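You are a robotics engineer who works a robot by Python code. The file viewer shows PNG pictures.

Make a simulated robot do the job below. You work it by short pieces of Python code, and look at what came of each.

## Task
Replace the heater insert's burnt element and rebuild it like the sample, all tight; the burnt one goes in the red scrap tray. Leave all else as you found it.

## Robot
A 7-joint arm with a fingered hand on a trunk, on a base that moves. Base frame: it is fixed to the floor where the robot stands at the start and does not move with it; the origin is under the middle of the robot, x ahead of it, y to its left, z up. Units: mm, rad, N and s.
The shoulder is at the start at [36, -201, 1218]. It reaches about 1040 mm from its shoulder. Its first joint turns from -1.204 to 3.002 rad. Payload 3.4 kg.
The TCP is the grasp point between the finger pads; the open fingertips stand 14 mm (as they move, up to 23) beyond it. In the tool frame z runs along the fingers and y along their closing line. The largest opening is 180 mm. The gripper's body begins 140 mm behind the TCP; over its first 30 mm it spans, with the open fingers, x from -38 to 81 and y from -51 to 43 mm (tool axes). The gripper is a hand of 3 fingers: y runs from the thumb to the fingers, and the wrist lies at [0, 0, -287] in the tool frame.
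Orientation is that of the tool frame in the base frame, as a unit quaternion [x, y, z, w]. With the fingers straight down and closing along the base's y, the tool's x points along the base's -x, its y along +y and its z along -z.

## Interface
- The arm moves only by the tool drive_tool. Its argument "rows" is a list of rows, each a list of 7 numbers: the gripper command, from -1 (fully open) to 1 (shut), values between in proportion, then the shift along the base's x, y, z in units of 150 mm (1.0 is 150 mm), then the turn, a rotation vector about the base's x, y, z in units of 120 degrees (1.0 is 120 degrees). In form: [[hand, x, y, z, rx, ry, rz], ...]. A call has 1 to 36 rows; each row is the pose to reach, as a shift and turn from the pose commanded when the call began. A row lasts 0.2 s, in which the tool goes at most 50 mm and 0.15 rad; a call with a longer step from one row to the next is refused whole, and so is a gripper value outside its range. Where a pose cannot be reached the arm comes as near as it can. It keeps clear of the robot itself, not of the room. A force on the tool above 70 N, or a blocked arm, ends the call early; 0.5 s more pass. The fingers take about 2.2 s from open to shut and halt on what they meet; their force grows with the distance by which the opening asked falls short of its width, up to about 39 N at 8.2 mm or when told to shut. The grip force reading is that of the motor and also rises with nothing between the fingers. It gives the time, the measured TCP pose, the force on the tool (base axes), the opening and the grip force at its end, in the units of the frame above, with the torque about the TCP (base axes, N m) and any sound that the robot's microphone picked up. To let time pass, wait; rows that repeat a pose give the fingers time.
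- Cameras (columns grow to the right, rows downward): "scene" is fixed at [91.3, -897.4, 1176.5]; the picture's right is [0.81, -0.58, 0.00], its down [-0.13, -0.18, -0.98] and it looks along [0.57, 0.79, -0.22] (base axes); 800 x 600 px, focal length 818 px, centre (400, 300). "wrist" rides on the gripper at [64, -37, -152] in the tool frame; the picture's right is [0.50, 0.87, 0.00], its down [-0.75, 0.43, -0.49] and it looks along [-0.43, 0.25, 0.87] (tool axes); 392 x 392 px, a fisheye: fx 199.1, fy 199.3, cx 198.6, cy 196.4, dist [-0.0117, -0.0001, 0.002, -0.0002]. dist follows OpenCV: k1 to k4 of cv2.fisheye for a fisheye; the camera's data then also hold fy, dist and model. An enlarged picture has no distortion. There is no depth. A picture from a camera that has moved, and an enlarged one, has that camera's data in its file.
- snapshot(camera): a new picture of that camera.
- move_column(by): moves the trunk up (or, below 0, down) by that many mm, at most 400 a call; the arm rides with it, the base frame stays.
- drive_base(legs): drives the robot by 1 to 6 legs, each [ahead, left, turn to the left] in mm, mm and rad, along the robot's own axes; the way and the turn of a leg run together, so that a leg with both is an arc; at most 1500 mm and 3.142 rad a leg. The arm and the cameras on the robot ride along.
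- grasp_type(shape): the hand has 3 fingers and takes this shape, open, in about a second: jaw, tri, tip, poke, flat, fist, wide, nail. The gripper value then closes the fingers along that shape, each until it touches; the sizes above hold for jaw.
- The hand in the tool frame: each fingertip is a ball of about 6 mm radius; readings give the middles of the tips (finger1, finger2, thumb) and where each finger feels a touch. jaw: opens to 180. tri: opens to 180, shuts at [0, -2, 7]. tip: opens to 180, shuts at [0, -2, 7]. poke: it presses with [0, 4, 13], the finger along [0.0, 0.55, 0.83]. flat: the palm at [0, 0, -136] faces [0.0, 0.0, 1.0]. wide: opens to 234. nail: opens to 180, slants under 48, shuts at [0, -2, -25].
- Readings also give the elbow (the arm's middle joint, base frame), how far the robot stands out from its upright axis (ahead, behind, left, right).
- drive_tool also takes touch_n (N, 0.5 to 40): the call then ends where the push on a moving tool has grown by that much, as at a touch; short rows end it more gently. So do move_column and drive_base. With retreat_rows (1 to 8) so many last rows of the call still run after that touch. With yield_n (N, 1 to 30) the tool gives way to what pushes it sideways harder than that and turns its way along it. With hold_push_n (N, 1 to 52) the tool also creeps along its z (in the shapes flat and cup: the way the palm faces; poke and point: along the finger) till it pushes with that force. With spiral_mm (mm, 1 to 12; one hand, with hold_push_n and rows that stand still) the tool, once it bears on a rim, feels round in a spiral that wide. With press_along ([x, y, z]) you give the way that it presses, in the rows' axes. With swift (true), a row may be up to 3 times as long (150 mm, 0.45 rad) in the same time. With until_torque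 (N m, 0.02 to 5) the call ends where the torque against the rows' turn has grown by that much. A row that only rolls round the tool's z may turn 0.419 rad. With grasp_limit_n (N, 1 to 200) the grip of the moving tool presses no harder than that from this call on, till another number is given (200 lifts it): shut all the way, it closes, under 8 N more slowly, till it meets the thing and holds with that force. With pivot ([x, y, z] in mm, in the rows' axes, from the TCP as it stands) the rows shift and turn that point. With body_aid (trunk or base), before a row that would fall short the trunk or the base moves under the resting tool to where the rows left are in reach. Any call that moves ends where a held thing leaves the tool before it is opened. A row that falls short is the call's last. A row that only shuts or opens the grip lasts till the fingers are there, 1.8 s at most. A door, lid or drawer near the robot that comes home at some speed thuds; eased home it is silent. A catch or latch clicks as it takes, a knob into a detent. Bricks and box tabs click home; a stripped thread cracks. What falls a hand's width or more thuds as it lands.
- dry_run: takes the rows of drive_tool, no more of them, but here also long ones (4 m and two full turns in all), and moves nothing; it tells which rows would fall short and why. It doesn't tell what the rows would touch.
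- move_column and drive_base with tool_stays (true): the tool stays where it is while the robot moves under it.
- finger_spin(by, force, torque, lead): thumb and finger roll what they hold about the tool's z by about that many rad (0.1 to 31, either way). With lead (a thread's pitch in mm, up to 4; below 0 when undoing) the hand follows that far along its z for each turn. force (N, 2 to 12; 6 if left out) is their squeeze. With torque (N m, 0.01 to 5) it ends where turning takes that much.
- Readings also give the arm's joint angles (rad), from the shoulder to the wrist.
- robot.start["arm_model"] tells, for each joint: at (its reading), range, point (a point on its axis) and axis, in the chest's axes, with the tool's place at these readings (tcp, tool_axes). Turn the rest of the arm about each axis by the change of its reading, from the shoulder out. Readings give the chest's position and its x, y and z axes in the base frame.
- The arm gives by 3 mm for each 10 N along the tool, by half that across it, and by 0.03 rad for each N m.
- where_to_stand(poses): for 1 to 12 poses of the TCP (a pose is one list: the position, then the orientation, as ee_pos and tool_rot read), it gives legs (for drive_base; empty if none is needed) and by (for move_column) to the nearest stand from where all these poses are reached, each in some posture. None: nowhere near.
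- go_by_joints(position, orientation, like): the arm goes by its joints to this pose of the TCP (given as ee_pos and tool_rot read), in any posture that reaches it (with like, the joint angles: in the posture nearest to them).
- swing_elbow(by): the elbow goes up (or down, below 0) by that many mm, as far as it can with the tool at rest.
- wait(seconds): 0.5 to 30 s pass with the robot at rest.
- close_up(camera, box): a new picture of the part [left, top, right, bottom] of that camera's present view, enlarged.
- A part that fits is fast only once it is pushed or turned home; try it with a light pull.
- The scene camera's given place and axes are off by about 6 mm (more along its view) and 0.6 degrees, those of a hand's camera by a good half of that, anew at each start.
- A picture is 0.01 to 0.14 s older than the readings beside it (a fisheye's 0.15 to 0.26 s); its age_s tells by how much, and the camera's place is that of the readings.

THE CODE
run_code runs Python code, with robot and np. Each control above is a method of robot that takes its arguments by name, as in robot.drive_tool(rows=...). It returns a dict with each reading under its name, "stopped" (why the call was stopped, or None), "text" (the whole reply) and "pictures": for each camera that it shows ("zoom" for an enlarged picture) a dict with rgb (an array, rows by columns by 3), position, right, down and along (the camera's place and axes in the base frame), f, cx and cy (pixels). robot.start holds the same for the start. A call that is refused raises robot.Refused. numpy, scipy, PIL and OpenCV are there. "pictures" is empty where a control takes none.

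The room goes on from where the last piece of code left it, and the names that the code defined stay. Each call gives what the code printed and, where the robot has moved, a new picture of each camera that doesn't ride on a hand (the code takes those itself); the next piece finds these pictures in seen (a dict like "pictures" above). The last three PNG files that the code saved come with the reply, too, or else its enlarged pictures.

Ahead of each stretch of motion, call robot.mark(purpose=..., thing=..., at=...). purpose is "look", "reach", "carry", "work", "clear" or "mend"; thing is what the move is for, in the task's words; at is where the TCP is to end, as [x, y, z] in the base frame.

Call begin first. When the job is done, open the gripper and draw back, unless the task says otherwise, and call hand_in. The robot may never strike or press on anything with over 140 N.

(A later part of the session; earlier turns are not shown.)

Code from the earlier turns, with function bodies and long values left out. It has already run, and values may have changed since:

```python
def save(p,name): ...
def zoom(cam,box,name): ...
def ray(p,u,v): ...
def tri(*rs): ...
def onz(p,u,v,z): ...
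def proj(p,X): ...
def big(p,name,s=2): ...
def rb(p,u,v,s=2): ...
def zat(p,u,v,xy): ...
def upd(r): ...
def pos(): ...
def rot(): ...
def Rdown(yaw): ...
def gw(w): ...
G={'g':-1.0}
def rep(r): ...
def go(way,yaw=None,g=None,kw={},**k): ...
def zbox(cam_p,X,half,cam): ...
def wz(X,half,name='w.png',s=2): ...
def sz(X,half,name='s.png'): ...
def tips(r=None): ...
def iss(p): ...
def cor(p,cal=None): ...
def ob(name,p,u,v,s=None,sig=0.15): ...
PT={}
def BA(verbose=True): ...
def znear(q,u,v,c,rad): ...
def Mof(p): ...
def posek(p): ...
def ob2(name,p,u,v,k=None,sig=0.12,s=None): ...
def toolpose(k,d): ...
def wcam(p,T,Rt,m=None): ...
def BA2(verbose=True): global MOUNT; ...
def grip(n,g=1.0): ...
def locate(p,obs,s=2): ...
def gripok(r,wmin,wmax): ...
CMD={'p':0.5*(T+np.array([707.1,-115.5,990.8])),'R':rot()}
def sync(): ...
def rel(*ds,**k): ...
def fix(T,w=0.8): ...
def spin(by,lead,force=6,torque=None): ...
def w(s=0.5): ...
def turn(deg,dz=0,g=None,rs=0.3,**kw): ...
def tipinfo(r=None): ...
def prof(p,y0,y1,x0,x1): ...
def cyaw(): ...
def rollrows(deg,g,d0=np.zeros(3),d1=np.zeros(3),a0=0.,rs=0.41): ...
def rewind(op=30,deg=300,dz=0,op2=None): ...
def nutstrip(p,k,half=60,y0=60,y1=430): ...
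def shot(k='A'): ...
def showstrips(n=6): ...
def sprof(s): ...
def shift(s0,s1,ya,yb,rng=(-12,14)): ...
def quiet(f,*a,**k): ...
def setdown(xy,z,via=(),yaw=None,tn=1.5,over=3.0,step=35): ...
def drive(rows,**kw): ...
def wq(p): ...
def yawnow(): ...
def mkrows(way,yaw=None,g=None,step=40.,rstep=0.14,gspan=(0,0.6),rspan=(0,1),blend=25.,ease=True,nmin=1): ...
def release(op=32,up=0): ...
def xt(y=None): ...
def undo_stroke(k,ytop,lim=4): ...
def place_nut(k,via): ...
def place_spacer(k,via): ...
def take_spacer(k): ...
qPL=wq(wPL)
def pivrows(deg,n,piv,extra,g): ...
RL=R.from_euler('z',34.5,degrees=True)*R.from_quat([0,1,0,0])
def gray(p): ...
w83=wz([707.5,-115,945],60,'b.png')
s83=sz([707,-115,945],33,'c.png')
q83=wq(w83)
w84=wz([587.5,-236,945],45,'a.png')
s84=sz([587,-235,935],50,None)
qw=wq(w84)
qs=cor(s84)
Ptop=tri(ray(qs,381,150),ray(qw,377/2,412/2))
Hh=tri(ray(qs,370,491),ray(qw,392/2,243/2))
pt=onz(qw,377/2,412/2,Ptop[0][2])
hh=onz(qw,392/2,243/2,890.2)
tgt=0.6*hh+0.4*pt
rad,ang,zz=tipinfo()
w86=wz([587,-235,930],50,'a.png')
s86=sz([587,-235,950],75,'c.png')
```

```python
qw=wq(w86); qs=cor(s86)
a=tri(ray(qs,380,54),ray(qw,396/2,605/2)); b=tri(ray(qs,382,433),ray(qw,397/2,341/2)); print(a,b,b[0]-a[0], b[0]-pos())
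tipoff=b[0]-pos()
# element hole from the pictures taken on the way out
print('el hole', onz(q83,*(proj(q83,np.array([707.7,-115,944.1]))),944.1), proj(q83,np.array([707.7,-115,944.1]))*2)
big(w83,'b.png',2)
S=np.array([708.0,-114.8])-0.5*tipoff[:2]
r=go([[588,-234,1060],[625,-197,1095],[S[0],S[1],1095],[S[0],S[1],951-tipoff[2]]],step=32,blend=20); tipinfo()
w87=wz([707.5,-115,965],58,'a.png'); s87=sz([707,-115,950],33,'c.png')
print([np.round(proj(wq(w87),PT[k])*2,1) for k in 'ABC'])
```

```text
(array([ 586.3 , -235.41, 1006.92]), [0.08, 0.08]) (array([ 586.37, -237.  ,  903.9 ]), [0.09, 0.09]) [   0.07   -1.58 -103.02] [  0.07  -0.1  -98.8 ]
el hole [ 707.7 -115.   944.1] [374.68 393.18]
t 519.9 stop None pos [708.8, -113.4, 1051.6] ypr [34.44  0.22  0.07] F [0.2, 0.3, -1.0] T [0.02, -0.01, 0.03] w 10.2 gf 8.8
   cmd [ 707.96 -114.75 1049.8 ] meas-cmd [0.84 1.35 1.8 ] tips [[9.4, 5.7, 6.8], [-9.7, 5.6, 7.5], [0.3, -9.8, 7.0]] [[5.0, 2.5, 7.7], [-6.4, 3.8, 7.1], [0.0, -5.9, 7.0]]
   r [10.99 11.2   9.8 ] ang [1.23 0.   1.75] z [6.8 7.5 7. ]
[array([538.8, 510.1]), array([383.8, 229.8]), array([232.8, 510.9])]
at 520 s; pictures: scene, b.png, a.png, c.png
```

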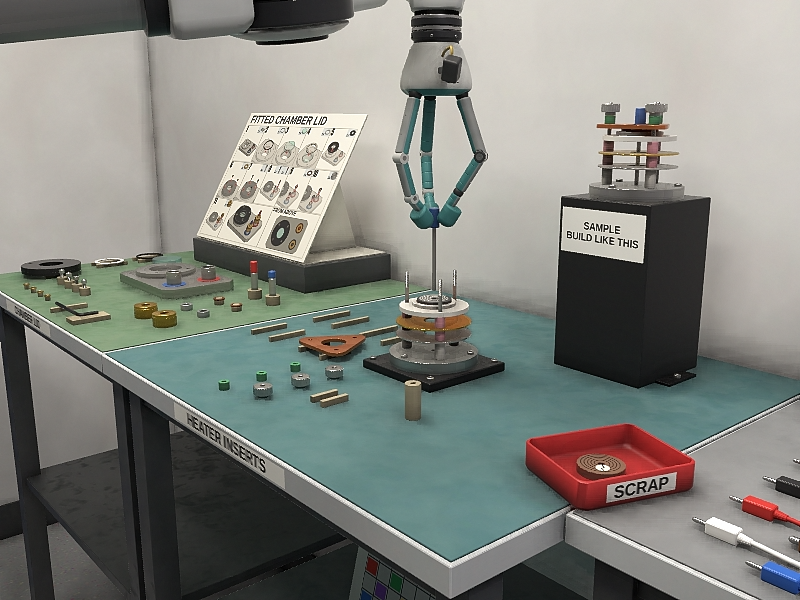

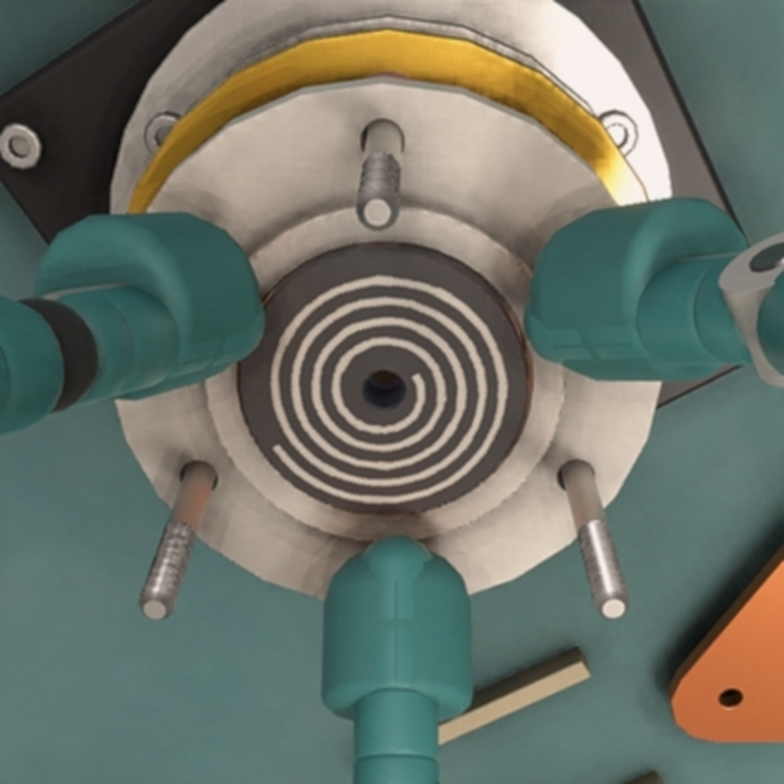

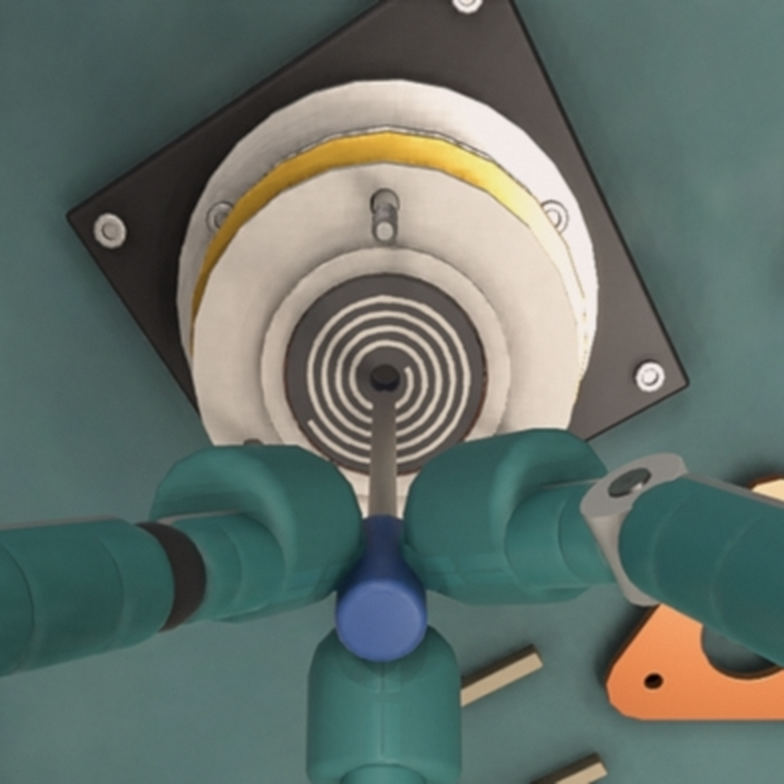

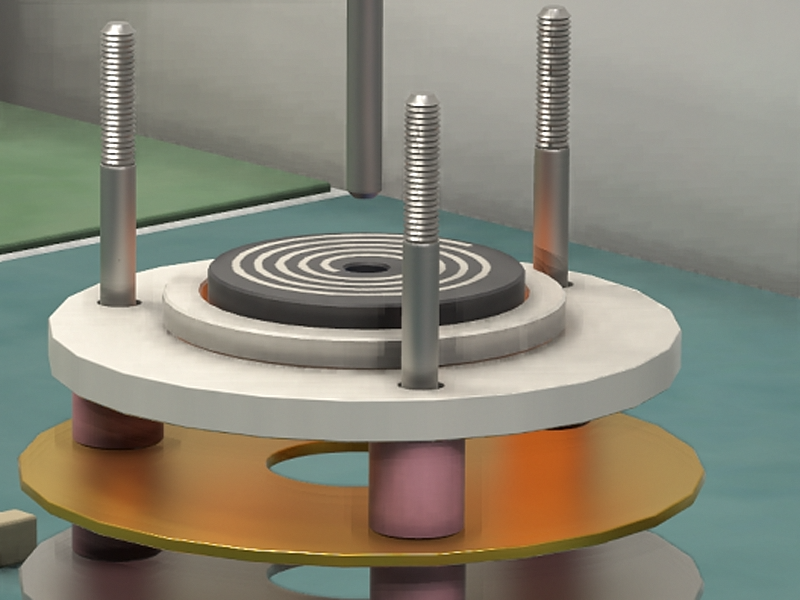

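```python
qw=wq(w87); qs=cor(s87)
Hh=tri(ray(qs,367,268),ray(qw,385/2,377/2)); Pt=tri(ray(qs,364.5,189),ray(qw,384/2,401.5/2)); print(Hh,Pt,Hh[0]-Pt[0])
d=Hh[0]-Pt[0]
r=drive([[G['g'],d[0]*s/150,d[1]*s/150,z/150,0,0,0] for s,z in [(0.5,-4),(0.7,-8)]],touch_n=2.5)
w88=wz([707.5,-115,950],35,'a.png'); s88=sz([707,-115,950],20,'c.png')
```

```text
(array([ 707.52, -115.92,  944.1 ]), [0.16, 0.16]) (array([ 708.65, -113.8 ,  954.76]), [0.11, 0.11]) [ -1.12  -2.11 -10.66]
t 521.4 stop None pos [705.6, -115.5, 1041.7] ypr [34.44  0.22  0.07] F [-0.4, 0.5, 0.8] T [0.0, 0.05, 0.0] w 10.2 gf 8.5
   cmd [ 707.18 -116.23 1041.8 ] meas-cmd [-1.58  0.73 -0.1 ] tips [[9.4, 5.7, 6.8], [-9.7, 5.6, 7.5], [0.3, -9.8, 7.0]] [[5.5, 3.3, 6.6], [-6.0, 4.2, 6.3], [-0.1, -6.4, 6.7]]
at 521 s; pictures: scene, a.png, c.png
```

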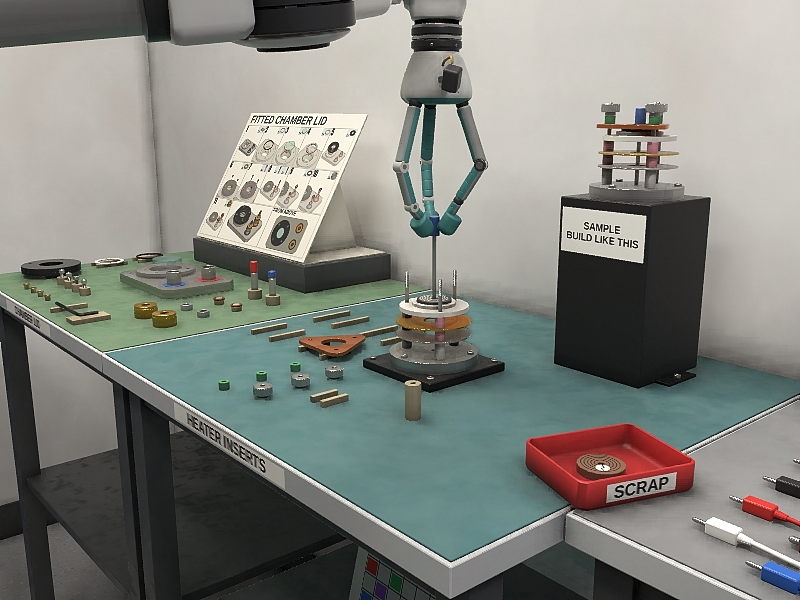

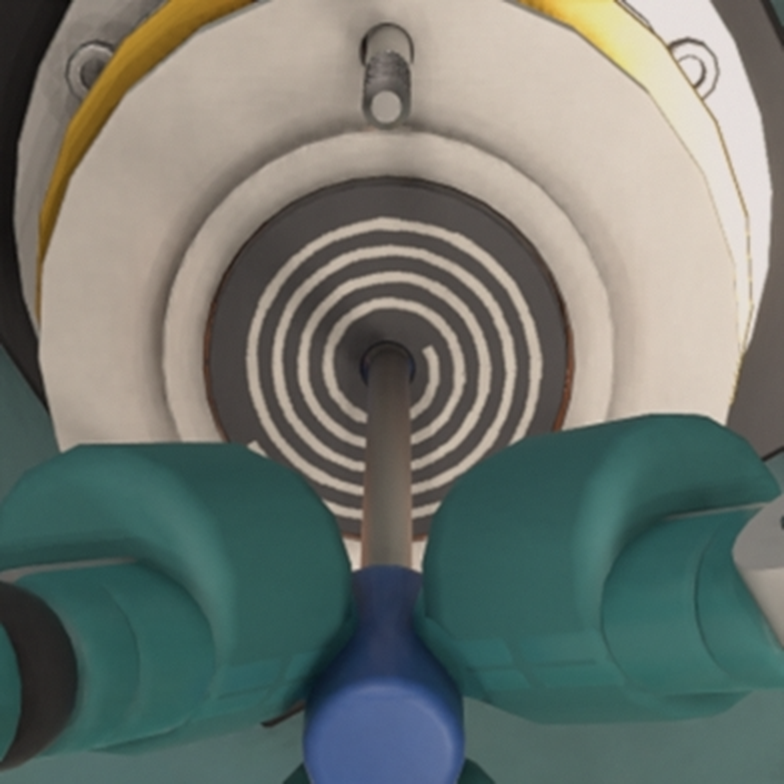

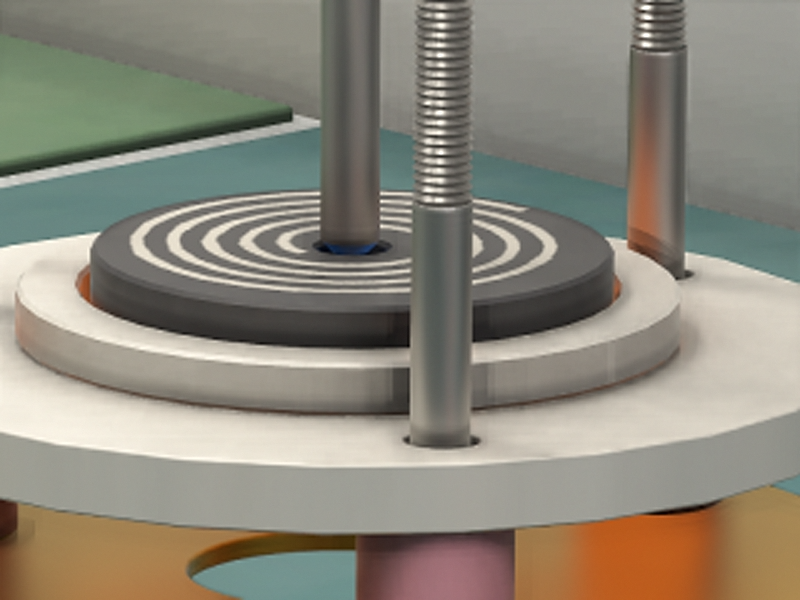

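```python
robot.mark(purpose='work',thing='blue pin, push it home',at=[707.5,-115.3,963])
r=drive([[G['g'],0.2*s/150,0.5*s/150,-z/150,0,0,0] for s,z in [(0,2.5),(0.3,5),(0.8,7.5),(1,10),(1,14),(1,19),(1,24),(1,29),(1,34),(1,39),(1,44),(1,49),(1,54),(1,58),(1,61)]],touch_n=4); tipinfo()
w89=wz([707.5,-115,965],58,'a.png'); s89=sz([707,-115,930],65,'c.png'); s89b=sz([707,-115,885],20,'b.png')
print([np.round(proj(wq(w89),PT[k])*2,1) for k in 'ABC'])
```

```text
t 524.5 stop stopped in row 13: the force on the tool changed by as much as was asked; the commanded pose now lies on the row's line, as far along as the tool got pos [706.0, -115.2, 1001.1] ypr [34.44  0.22  0.07] F [0.2, -0.2, 0.0] T [0.03, -0.03, 0.01] w 10.5 gf 12.2
   cmd [ 707.31 -115.9  1001.1 ] meas-cmd [-1.31  0.7   0.  ] tips [[8.4, 5.0, 6.5], [-9.0, 5.4, 6.9], [-0.3, -10.4, 6.1]] [[5.3, 3.1, 6.1], [-5.7, 4.0, 7.6], [0.0, -6.2, 6.0]]
   r [ 9.78 10.5  10.4 ] ang [ 0.76 -0.96 -1.65] z [6.5 6.9 6.1]
[array([578.8, 534.3]), array([383. , 193.8]), array([196.1, 535.2])]
at 524 s; pictures: scene, a.png, c.png, b.png
```

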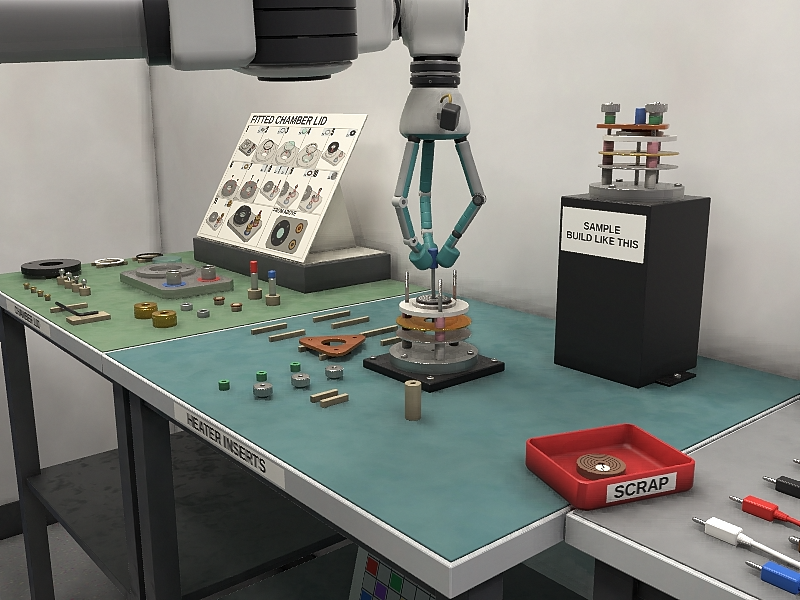

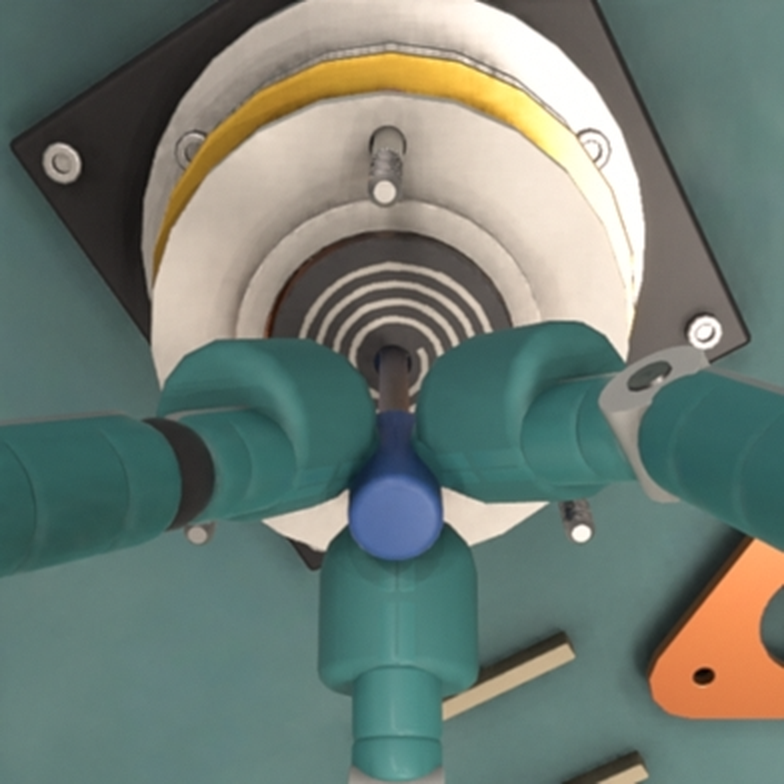

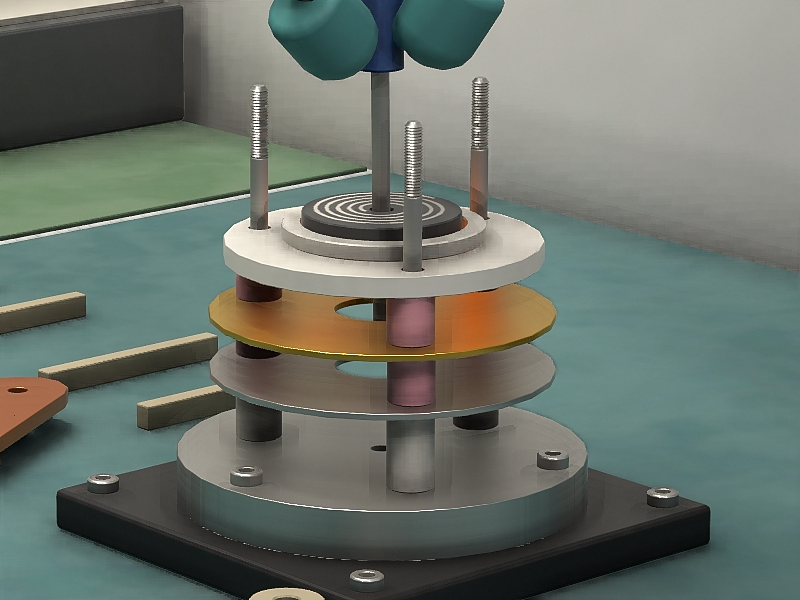

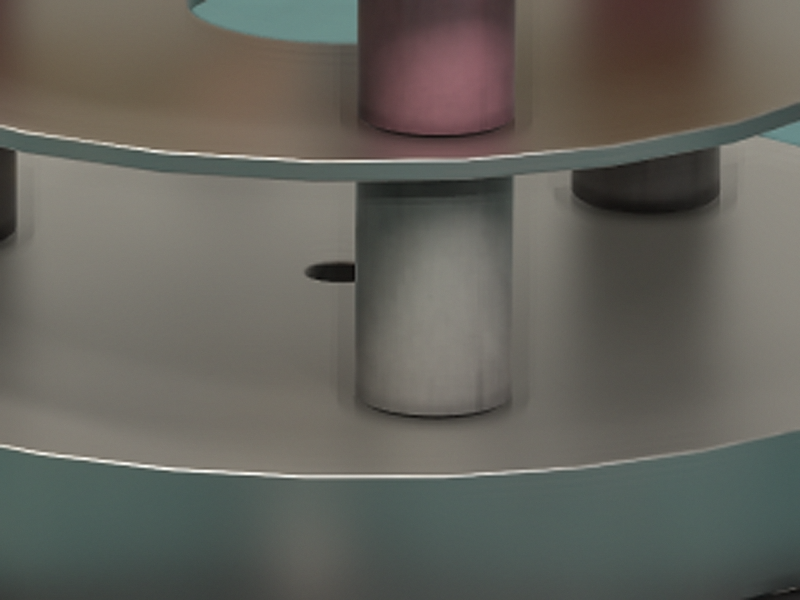

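```python
T,qw=locate(w89,{'A':(582,533),'B':(385,191),'C':(197,534)})
s89c=sz([707,-115,985],45,'c.png'); qs=cor(s89c)
print(proj(qs,np.array([707.3,-115,1005.5])), proj(qs,np.array([707.3,-115,944.1])))
print(proj(cor(s89b),np.array([707.5,-115,877])))
```

```text
true tcp [ 706.51 -114.89 1000.54] d [ 0.51  0.31 -0.56  0.   -0.   -0.01] cost 0.7
[374.88 134.82] [371.51 455.94]
[337.13 262.63]
at 524 s; pictures: c.png
```

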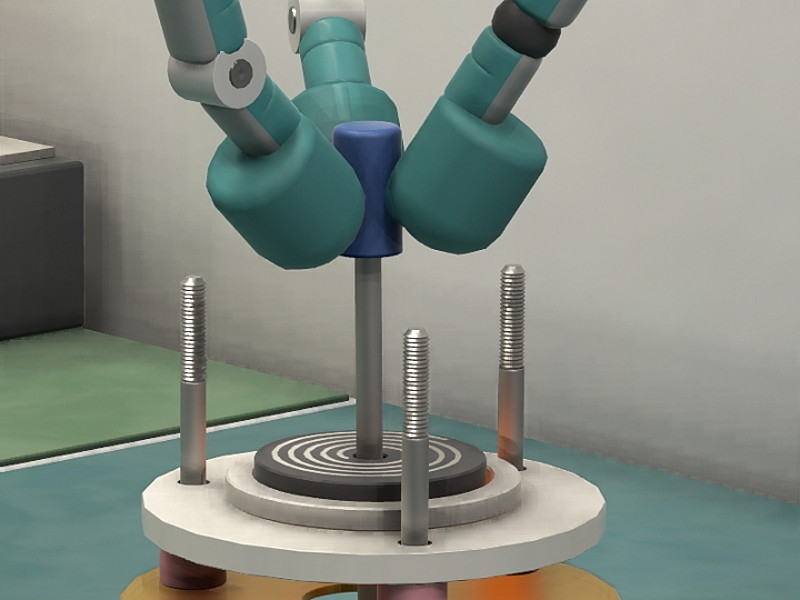

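```python
top=tri(ray(qs,367,127),ray(qw,396/2,513/2)); hole=tri(ray(qs,369.5,456),ray(qw,393/2,363/2)); print(top,hole)
t0,h0=top[0],hole[0]
print('at flange',h0+(h0-t0)*(944.1-877)/(t0[2]-944.1), 'travel to home',t0[2]-968.1)
print('flange hole', onz(cor(s89b),337,272,876.3))
```

```text
(array([ 705.63, -115.1 , 1007.1 ]), [0.14, 0.14]) (array([ 707.27, -114.57,  943.97]), [0.01, 0.01])
at flange [ 709.03 -114.    876.74] travel to home 39.001531759875206
flange hole [ 707.23 -115.47  876.3 ]
at 524 s; pictures: none, as the robot has not moved
```

```python
rvd=np.array([-0.45,1.4,0])
r=drive([[G['g'],1.2*s/150,0.1*s/150,-z/150,*(rvd*s/120)] for s,z in [(0.4,2),(0.8,6),(1,10),(1,14),(1,18),(1,22),(1,24)]],touch_n=15); tipinfo()
w90=wz([707.5,-115,965],58,'a.png'); s90=sz([707,-115,975],45,'c.png'); s90b=sz([707,-115,885],20,'b.png')
print([np.round(proj(wq(w90),PT[k])*2,1) for k in 'ABC'])
```

```text
t 526.4 stop None pos [707.8, -114.8, 982.0] ypr [34.19  1.2   0.37] F [-0.2, 0.3, 5.9] T [0.02, 0.04, 0.01] w 11.2 gf 12.0
   cmd [ 708.51 -115.8   977.1 ] meas-cmd [-0.71  1.    4.9 ] tips [[9.2, 4.7, 6.1], [-9.0, 5.4, 6.9], [-0.8, -9.1, 5.7]] [[5.6, 3.2, 6.0], [-6.1, 4.0, 6.9], [-0.1, -5.6, 6.0]]
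   r [10.33 10.5   9.14] ang [-2.94 -0.96 -5.02] z [6.1 6.9 5.7]
[array([592.4, 530. ]), array([374.6, 156.3]), array([167.2, 535.4])]
at 526 s; pictures: scene, a.png, c.png, b.png
```

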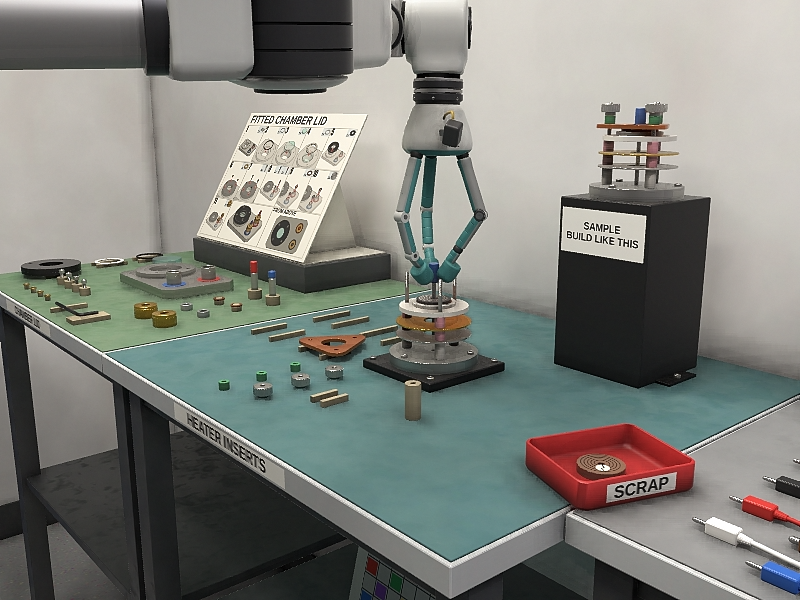

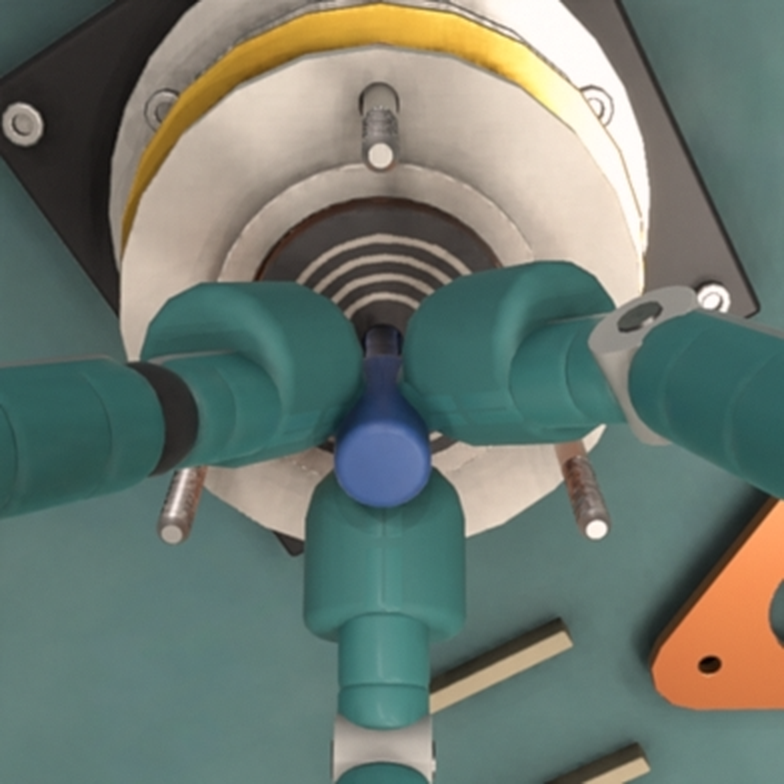

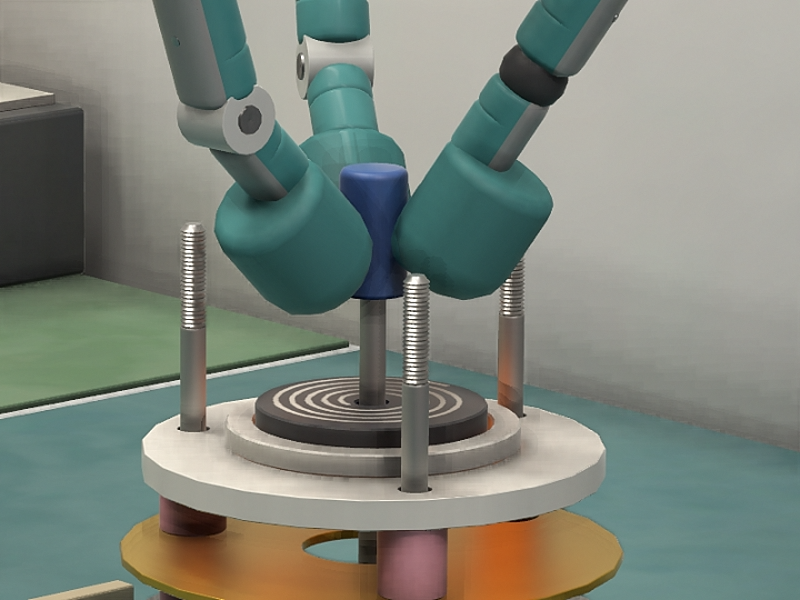

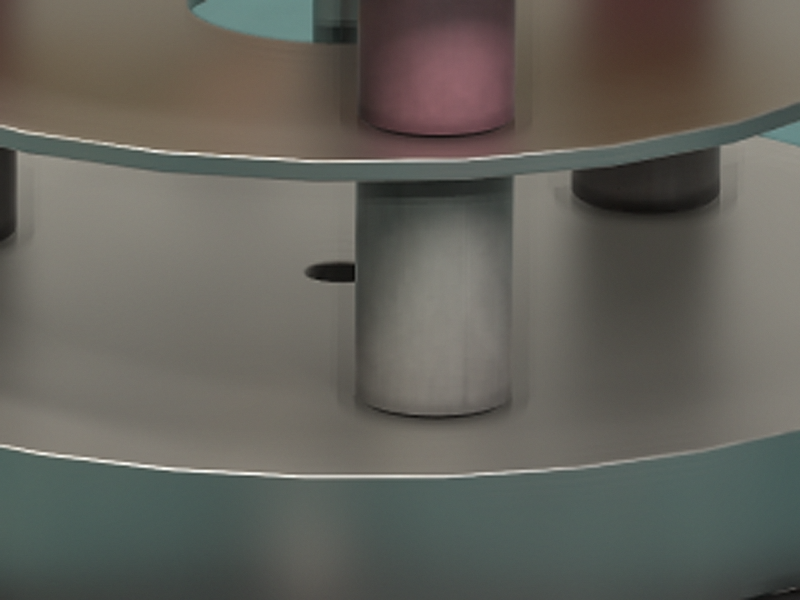

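```python
T,qw=locate(w90,{'A':(596,528),'B':(380,154),'C':(172,534)})
top=tri(ray(cor(s90),374,169),ray(qw,382/2,462/2)); print(top, onz(qw,382/2,342/2,944.1))
rem=top[0][2]-968.1; print('to go',rem)
zs=list(np.arange(3,rem+5,3))
r=drive([[G['g'],0,0,-z/150,0,0,0] for z in zs],touch_n=7); tipinfo()
w91=wz([707.5,-115,960],58,'a.png'); s91=sz([707,-115,960],45,'c.png'); s91b=sz([707,-115,885],20,'b.png')
```

```text
true tcp [ 708.45 -114.93  982.26] d [ 0.65 -0.13  0.26  0.    0.01  0.  ] cost 0.7
(array([ 707.95, -114.4 ,  988.71]), [0.07, 0.07]) [ 707.72 -114.55  944.1 ]
to go 20.61389191447938
t 528.2 stop stopped in row 6: the force on the tool changed by as much as was asked; the commanded pose now lies on the row's line, as far along as the tool got pos [707.8, -115.4, 968.9] ypr [34.34  1.57  0.36] F [-2.4, -0.8, -2.6] T [-0.05, -0.01, 0.01] w 10.5 gf 12.1
   cmd [ 708.51 -115.8   968.9 ] meas-cmd [-0.71  0.4   0.  ] tips [[9.4, 4.8, 7.7], [-9.1, 5.6, 6.1], [-0.8, -9.1, 5.7]] [[5.3, 4.0, 7.1], [-5.0, 4.1, 7.1], [-0.2, -6.0, 5.8]]
   r [10.55 10.69  9.14] ang [-2.95 -1.61 -5.02] z [7.7 6.1 5.7]
at 528 s; pictures: scene, a.png, c.png, b.png
```

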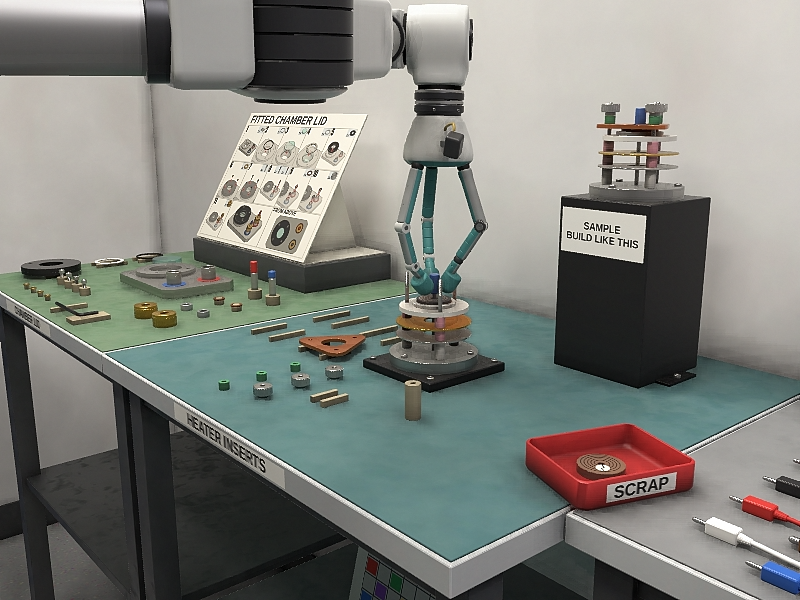

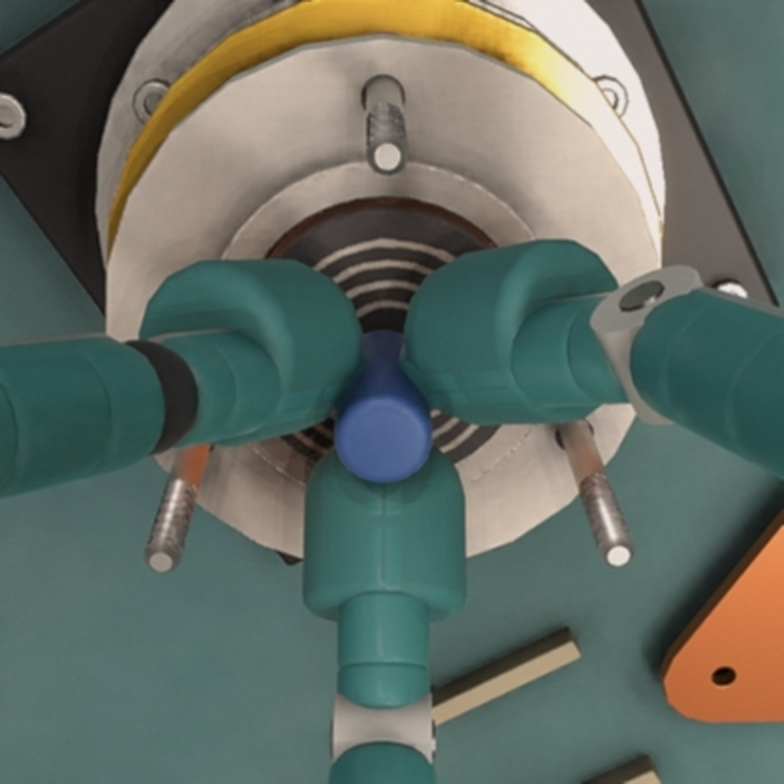

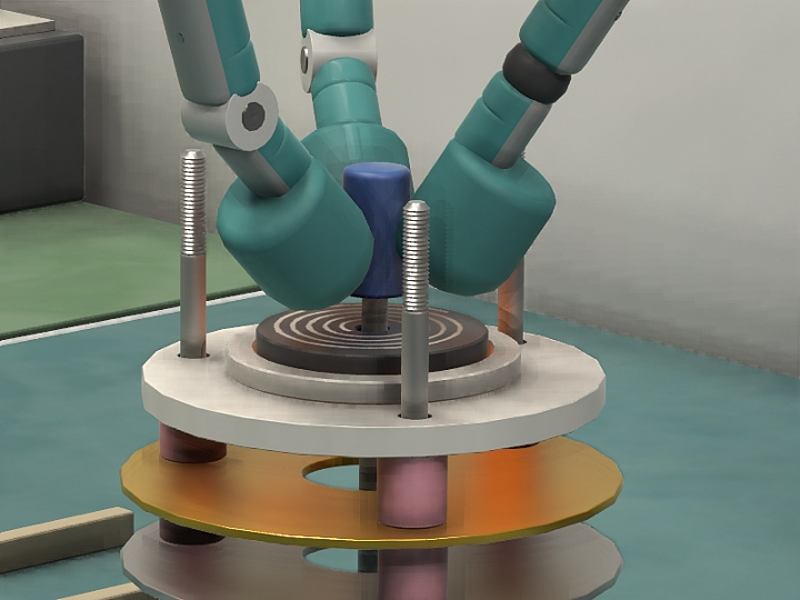

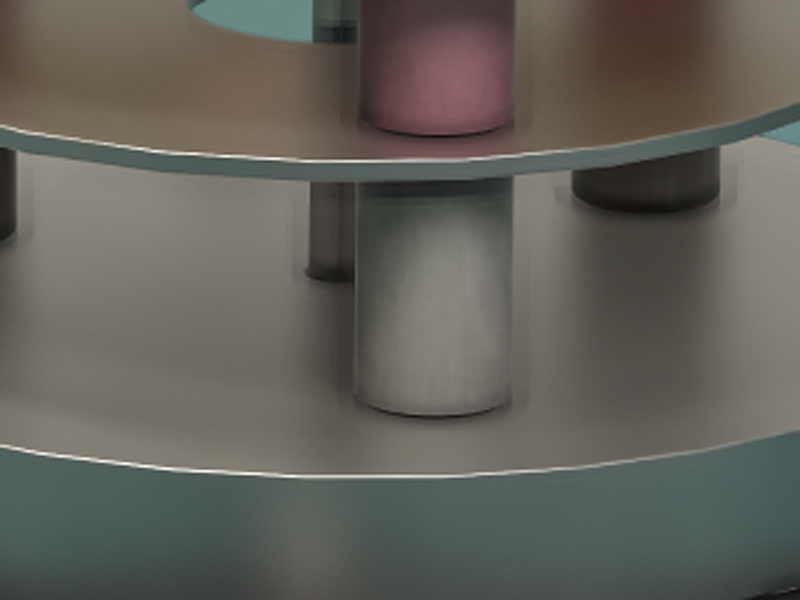

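```python
r=drive([[G['g'],-0.8/150,0,-z/150,0,0,0] for z in (2.5,5,7.5,10,12,13.5)],touch_n=18); tipinfo()
s92=sz([707,-115,960],45,'c.png'); w92=wz([707.5,-115,960],58,'a.png')
```

```text
t 529.8 stop None pos [708.2, -115.6, 962.5] ypr [34.19  1.24  0.26] F [-0.2, 0.1, 6.4] T [-0.03, -0.05, 0.0] w 11.0 gf 12.1
   cmd [ 707.71 -115.8   955.4 ] meas-cmd [0.49 0.2  7.1 ] tips [[9.4, 4.8, 7.7], [-9.1, 5.6, 6.1], [-0.8, -9.1, 5.7]] [[5.1, 3.9, 5.6], [-6.4, 3.9, 7.1], [-0.6, -5.7, 7.0]]
   r [10.55 10.69  9.14] ang [-2.95 -1.61 -5.02] z [7.7 6.1 5.7]
at 530 s; pictures: scene, c.png, a.png
```

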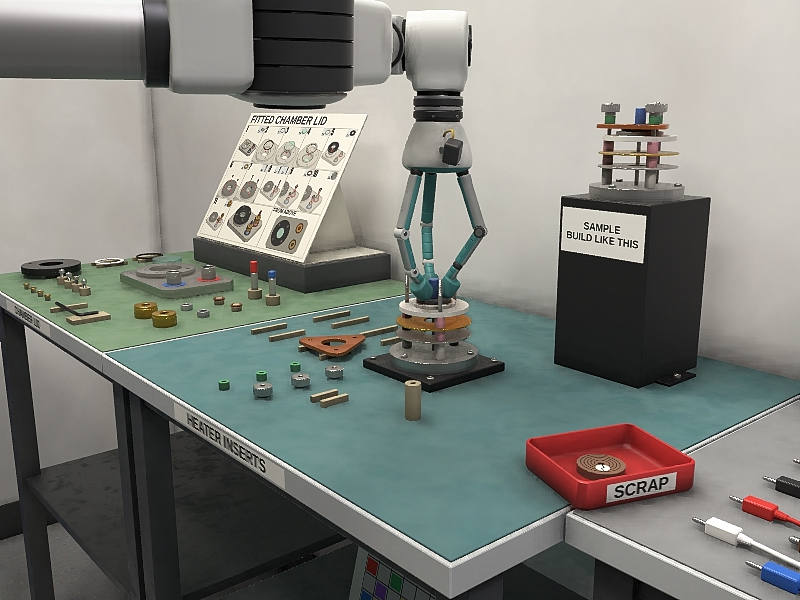

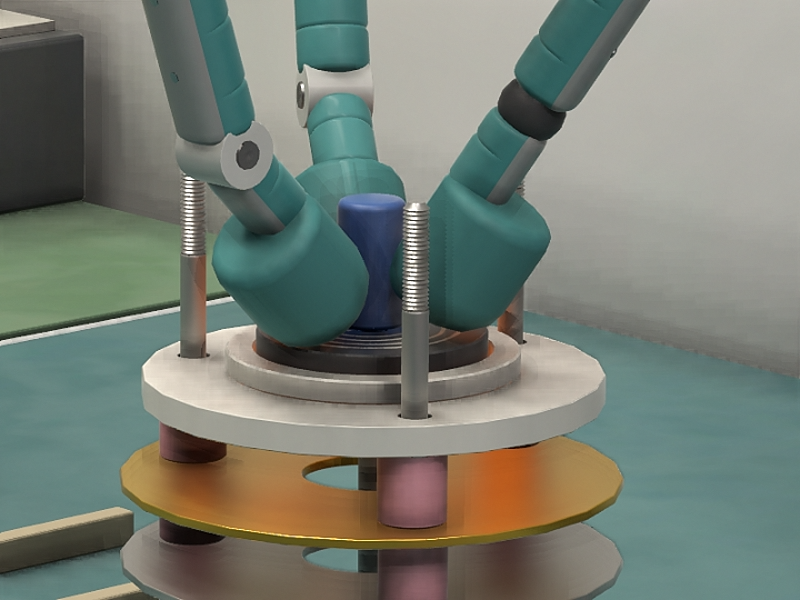

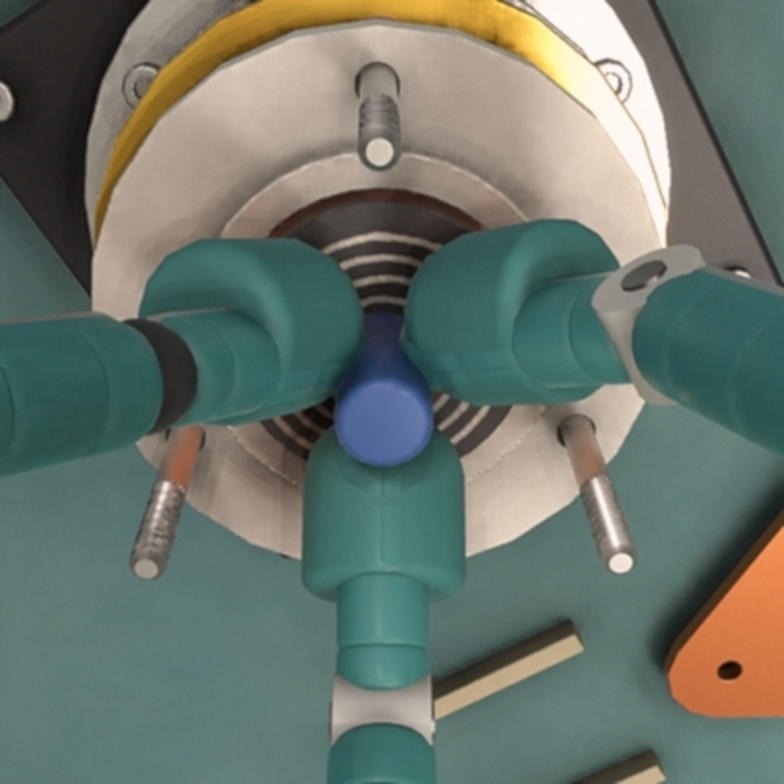

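```python
r=drive([[G['g'],0,0,-z/150,0,0,0] for z in (1.5,3,4,4)]); tipinfo()
s93=sz([707,-115,960],45,'c.png')
```

```text
t 530.7 stop None pos [707.1, -115.6, 959.5] ypr [34.34  1.31  0.41] F [-0.6, -1.2, 10.7] T [0.0, 0.0, -0.02] w 11.1 gf 12.7
   cmd [ 707.71 -115.8   951.4 ] meas-cmd [-0.61  0.2   8.1 ] tips [[9.0, 5.1, 6.8], [-9.1, 5.6, 6.1], [-0.8, -9.1, 5.7]] [[3.5, 4.2, 6.0], [-6.0, 4.6, 6.3], [-0.5, -6.1, 5.8]]
   r [10.34 10.69  9.14] ang [-0.46 -1.61 -5.02] z [6.8 6.1 5.7]
at 531 s; pictures: scene, c.png
```

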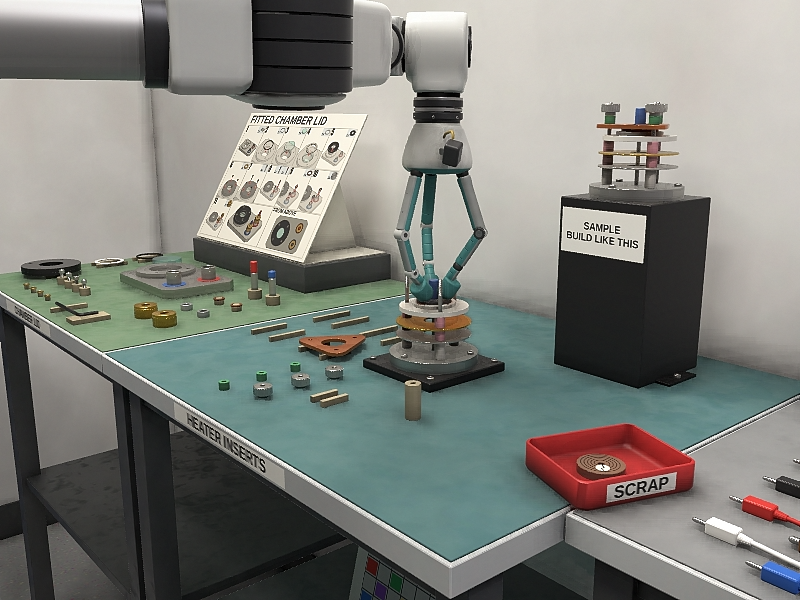

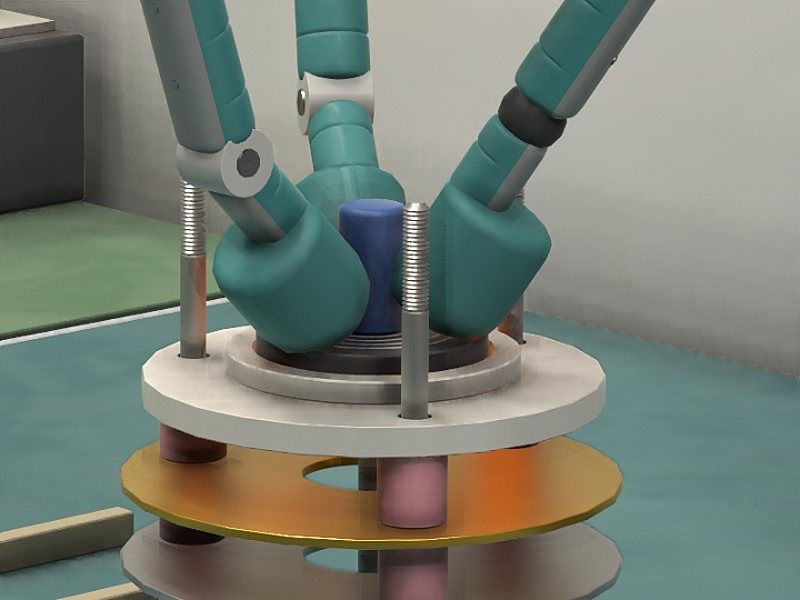

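```python
PH=np.array([onz(qPL,u/2,v/2,862.8) for u,v in [(552,498),(379,194),(208,497)]]); PC=PH.mean(0); print(PH,PC,np.degrees(np.arctan2(*(PH-PC)[:,1::-1].T)))
robot.mark(purpose='clear',thing='blue pin',at=[707.5,-115.5,1008])
rv=np.degrees((RL*CMD['R'].inv()).as_rotvec())
r=drive([[G['g'],0,0,4/150,0,0,0],[G['g'],0,0,8/150,0,0,0],[gw(24),0,0,8/150,0,0,0]]); tipinfo()
r=drive([[gw(24),0,0,z/150,*(rv*s/120)] for z,s in [(10,0.3),(28,1)]])
s94=sz([707,-115,960],45,'b.png')
robot.mark(purpose='reach',thing='orange clamp plate',at=[PC[0],PC[1],866.5])
r=go([[707.5,-113,1010],[670,-25,1000],[PC[0],PC[1],935],[PC[0],PC[1],890]],34.5,gw(80),gspan=(0.1,0.7),step=36,blend=18); tipinfo()
w95=wz([PC[0],PC[1],863],65,'a.png'); s95=sz([643,30,870],45,'c.png')
```

```text
[[623.07  57.49 862.8 ]
 [627.69  -4.07 862.8 ]
 [678.69  30.9  862.8 ]] [643.15  28.11 862.8 ] [ 124.35 -115.66    4.49]
t 532.4 stop None pos [706.9, -115.3, 959.9] ypr [34.34  1.75  0.54] F [0.1, 0.0, -0.8] T [0.0, -0.01, 0.02] w 25.8 gf 0.2
   cmd [ 707.71 -115.8   959.4 ] meas-cmd [-0.81  0.5   0.5 ] tips [[15.0, 8.3, 6.6], [-16.3, 8.9, 6.9], [-0.5, -17.5, 6.8]] None
   r [17.14 18.57 17.51] ang [-1.04  1.36 -1.64] z [6.6 6.9 6.8]
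t 533.3 stop None pos [708.0, -114.5, 988.4] ypr [34.44  0.29 -0.15] F [0.8, 0.0, 0.1] T [0.0, 0.0, 0.01] w 26.0 gf 0.0
   cmd [ 707.71 -115.8   987.4 ] meas-cmd [0.29 1.3  1.  ] tips [[15.0, 8.3, 6.6], [-16.3, 8.9, 6.9], [-0.5, -17.5, 6.8]] None
t 535.7 stop None pos [641.7, 29.7, 893.1] ypr [34.19  0.29 -0.15] F [-0.6, -0.4, 0.2] T [0.01, 0.01, -0.03] w 79.6 gf 0.1
   cmd [643.15  28.11 890.  ] meas-cmd [-1.45  1.59  3.1 ] tips [[39.7, 22.8, 7.0], [-39.5, 23.5, 6.7], [-0.3, -45.8, 7.0]] None
   r [45.78 45.96 45.8 ] ang [-0.13 -0.75 -0.38] z [7.  6.7 7. ]
at 536 s; pictures: scene, b.png, a.png, c.png
```

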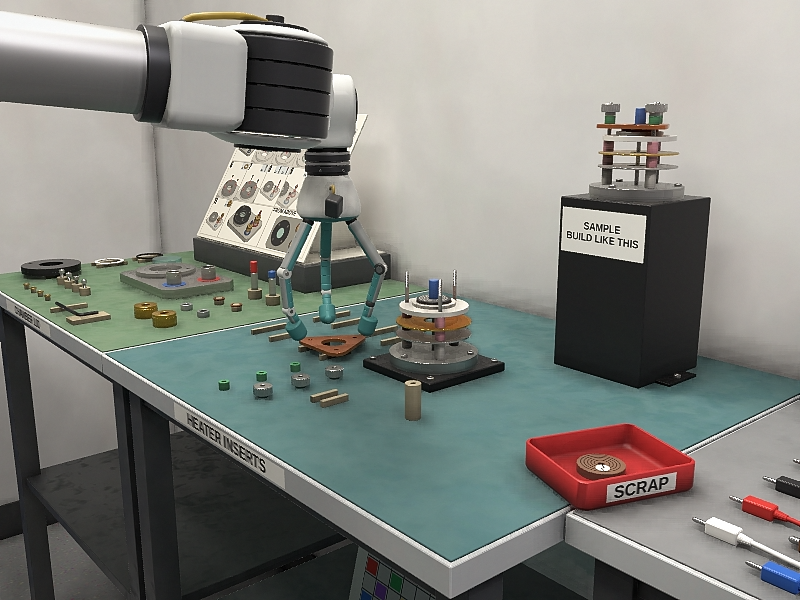

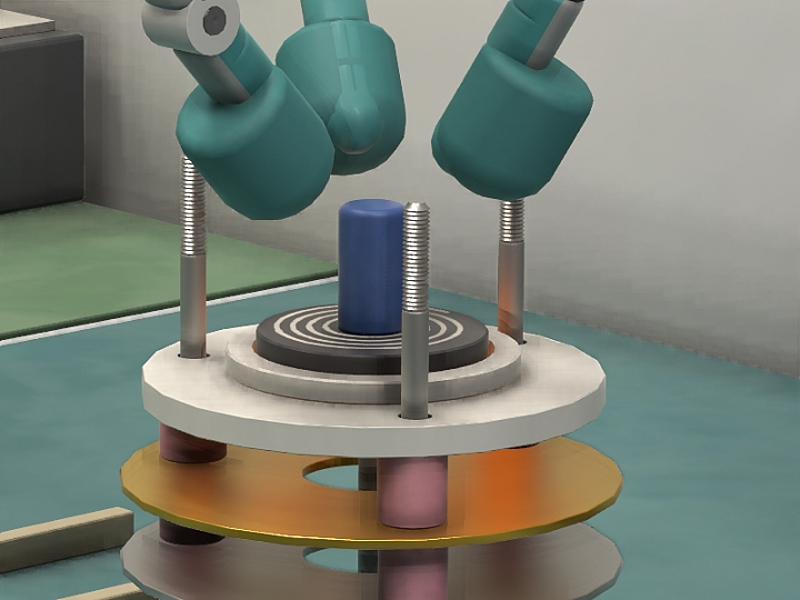

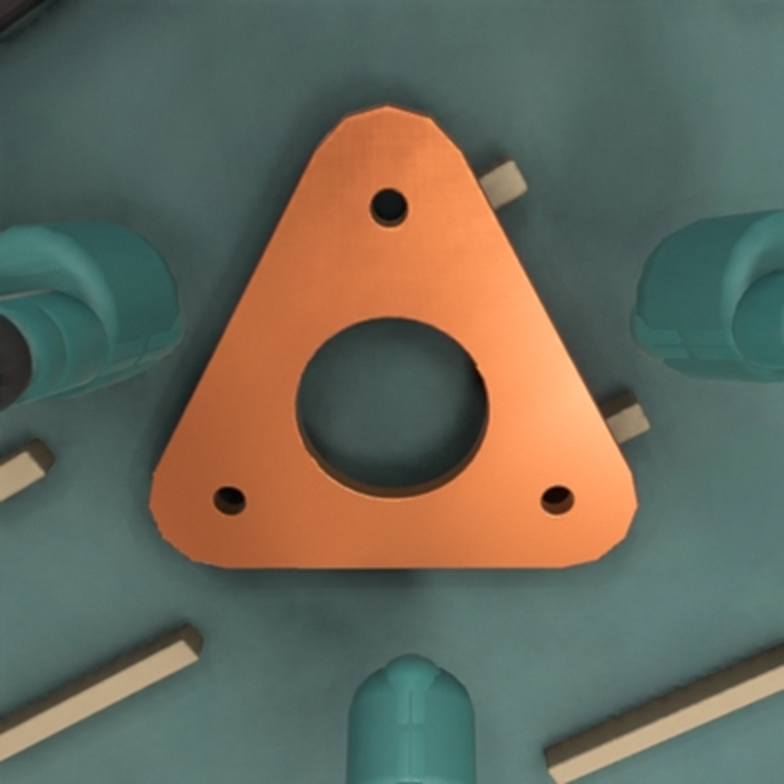

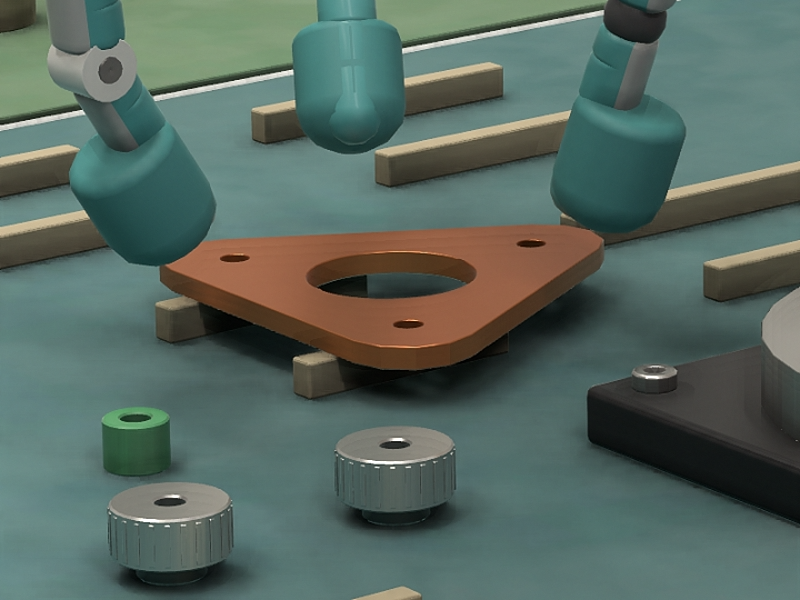

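```python
qw=wq(w95); qs=cor(s95)
hs=[tri(ray(qs,*a),ray(qw,b[0]/2,b[1]/2)) for a,b in [((234,258),(557,500)),((408,324),(389,207)),((531,243),(229,500))]]; print(hs)
PH=np.array([h[0] for h in hs]); 
for k,X in zip(('pa','pb','pc'),PH): PT[k]=X
PC=PH.mean(0); print(PC, np.degrees(np.arctan2(*(PH-PC)[:,1::-1].T)))
CMD['p']=0.3*CMD['p']+0.7*pos()
r=go([[PC[0],PC[1],876],[PC[0],PC[1],PC[2]+4.2]],g=gw(76),step=9,blend=3,kw=dict(touch_n=3)); tipinfo()
w96=wz([PC[0],PC[1],863],65,'a.png'); s96=sz([643,30,865],45,'c.png')
print([np.round(proj(wq(w96),PT[k])*2,1) for k in ('pa','pb','pc')])
```

```text
[(array([625.01,  58.82, 862.84]), [0.32, 0.32]), (array([629.66,  -3.23, 862.86]), [0.54, 0.54]), (array([681.05,  31.7 , 863.03]), [0.43, 0.43])]
[645.24  29.09 862.91] [ 124.24 -115.73    4.16]
t 537.4 stop None pos [644.9, 28.9, 866.9] ypr [34.19  0.25 -0.04] F [-0.6, 0.2, 0.8] T [0.02, -0.01, 0.0] w 76.3 gf 0.0
   cmd [645.24  29.09 867.11] meas-cmd [-0.34 -0.19 -0.21] tips [[37.7, 22.0, 6.1], [-38.8, 21.2, 8.3], [-0.7, -43.9, 6.8]] None
   r [43.65 44.21 43.91] ang [ 0.27  1.35 -0.91] z [6.1 8.3 6.8]
[array([574.8, 496.2]), array([382.1, 164. ]), array([196.5, 496.9])]
at 537 s; pictures: scene, a.png, c.png
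```

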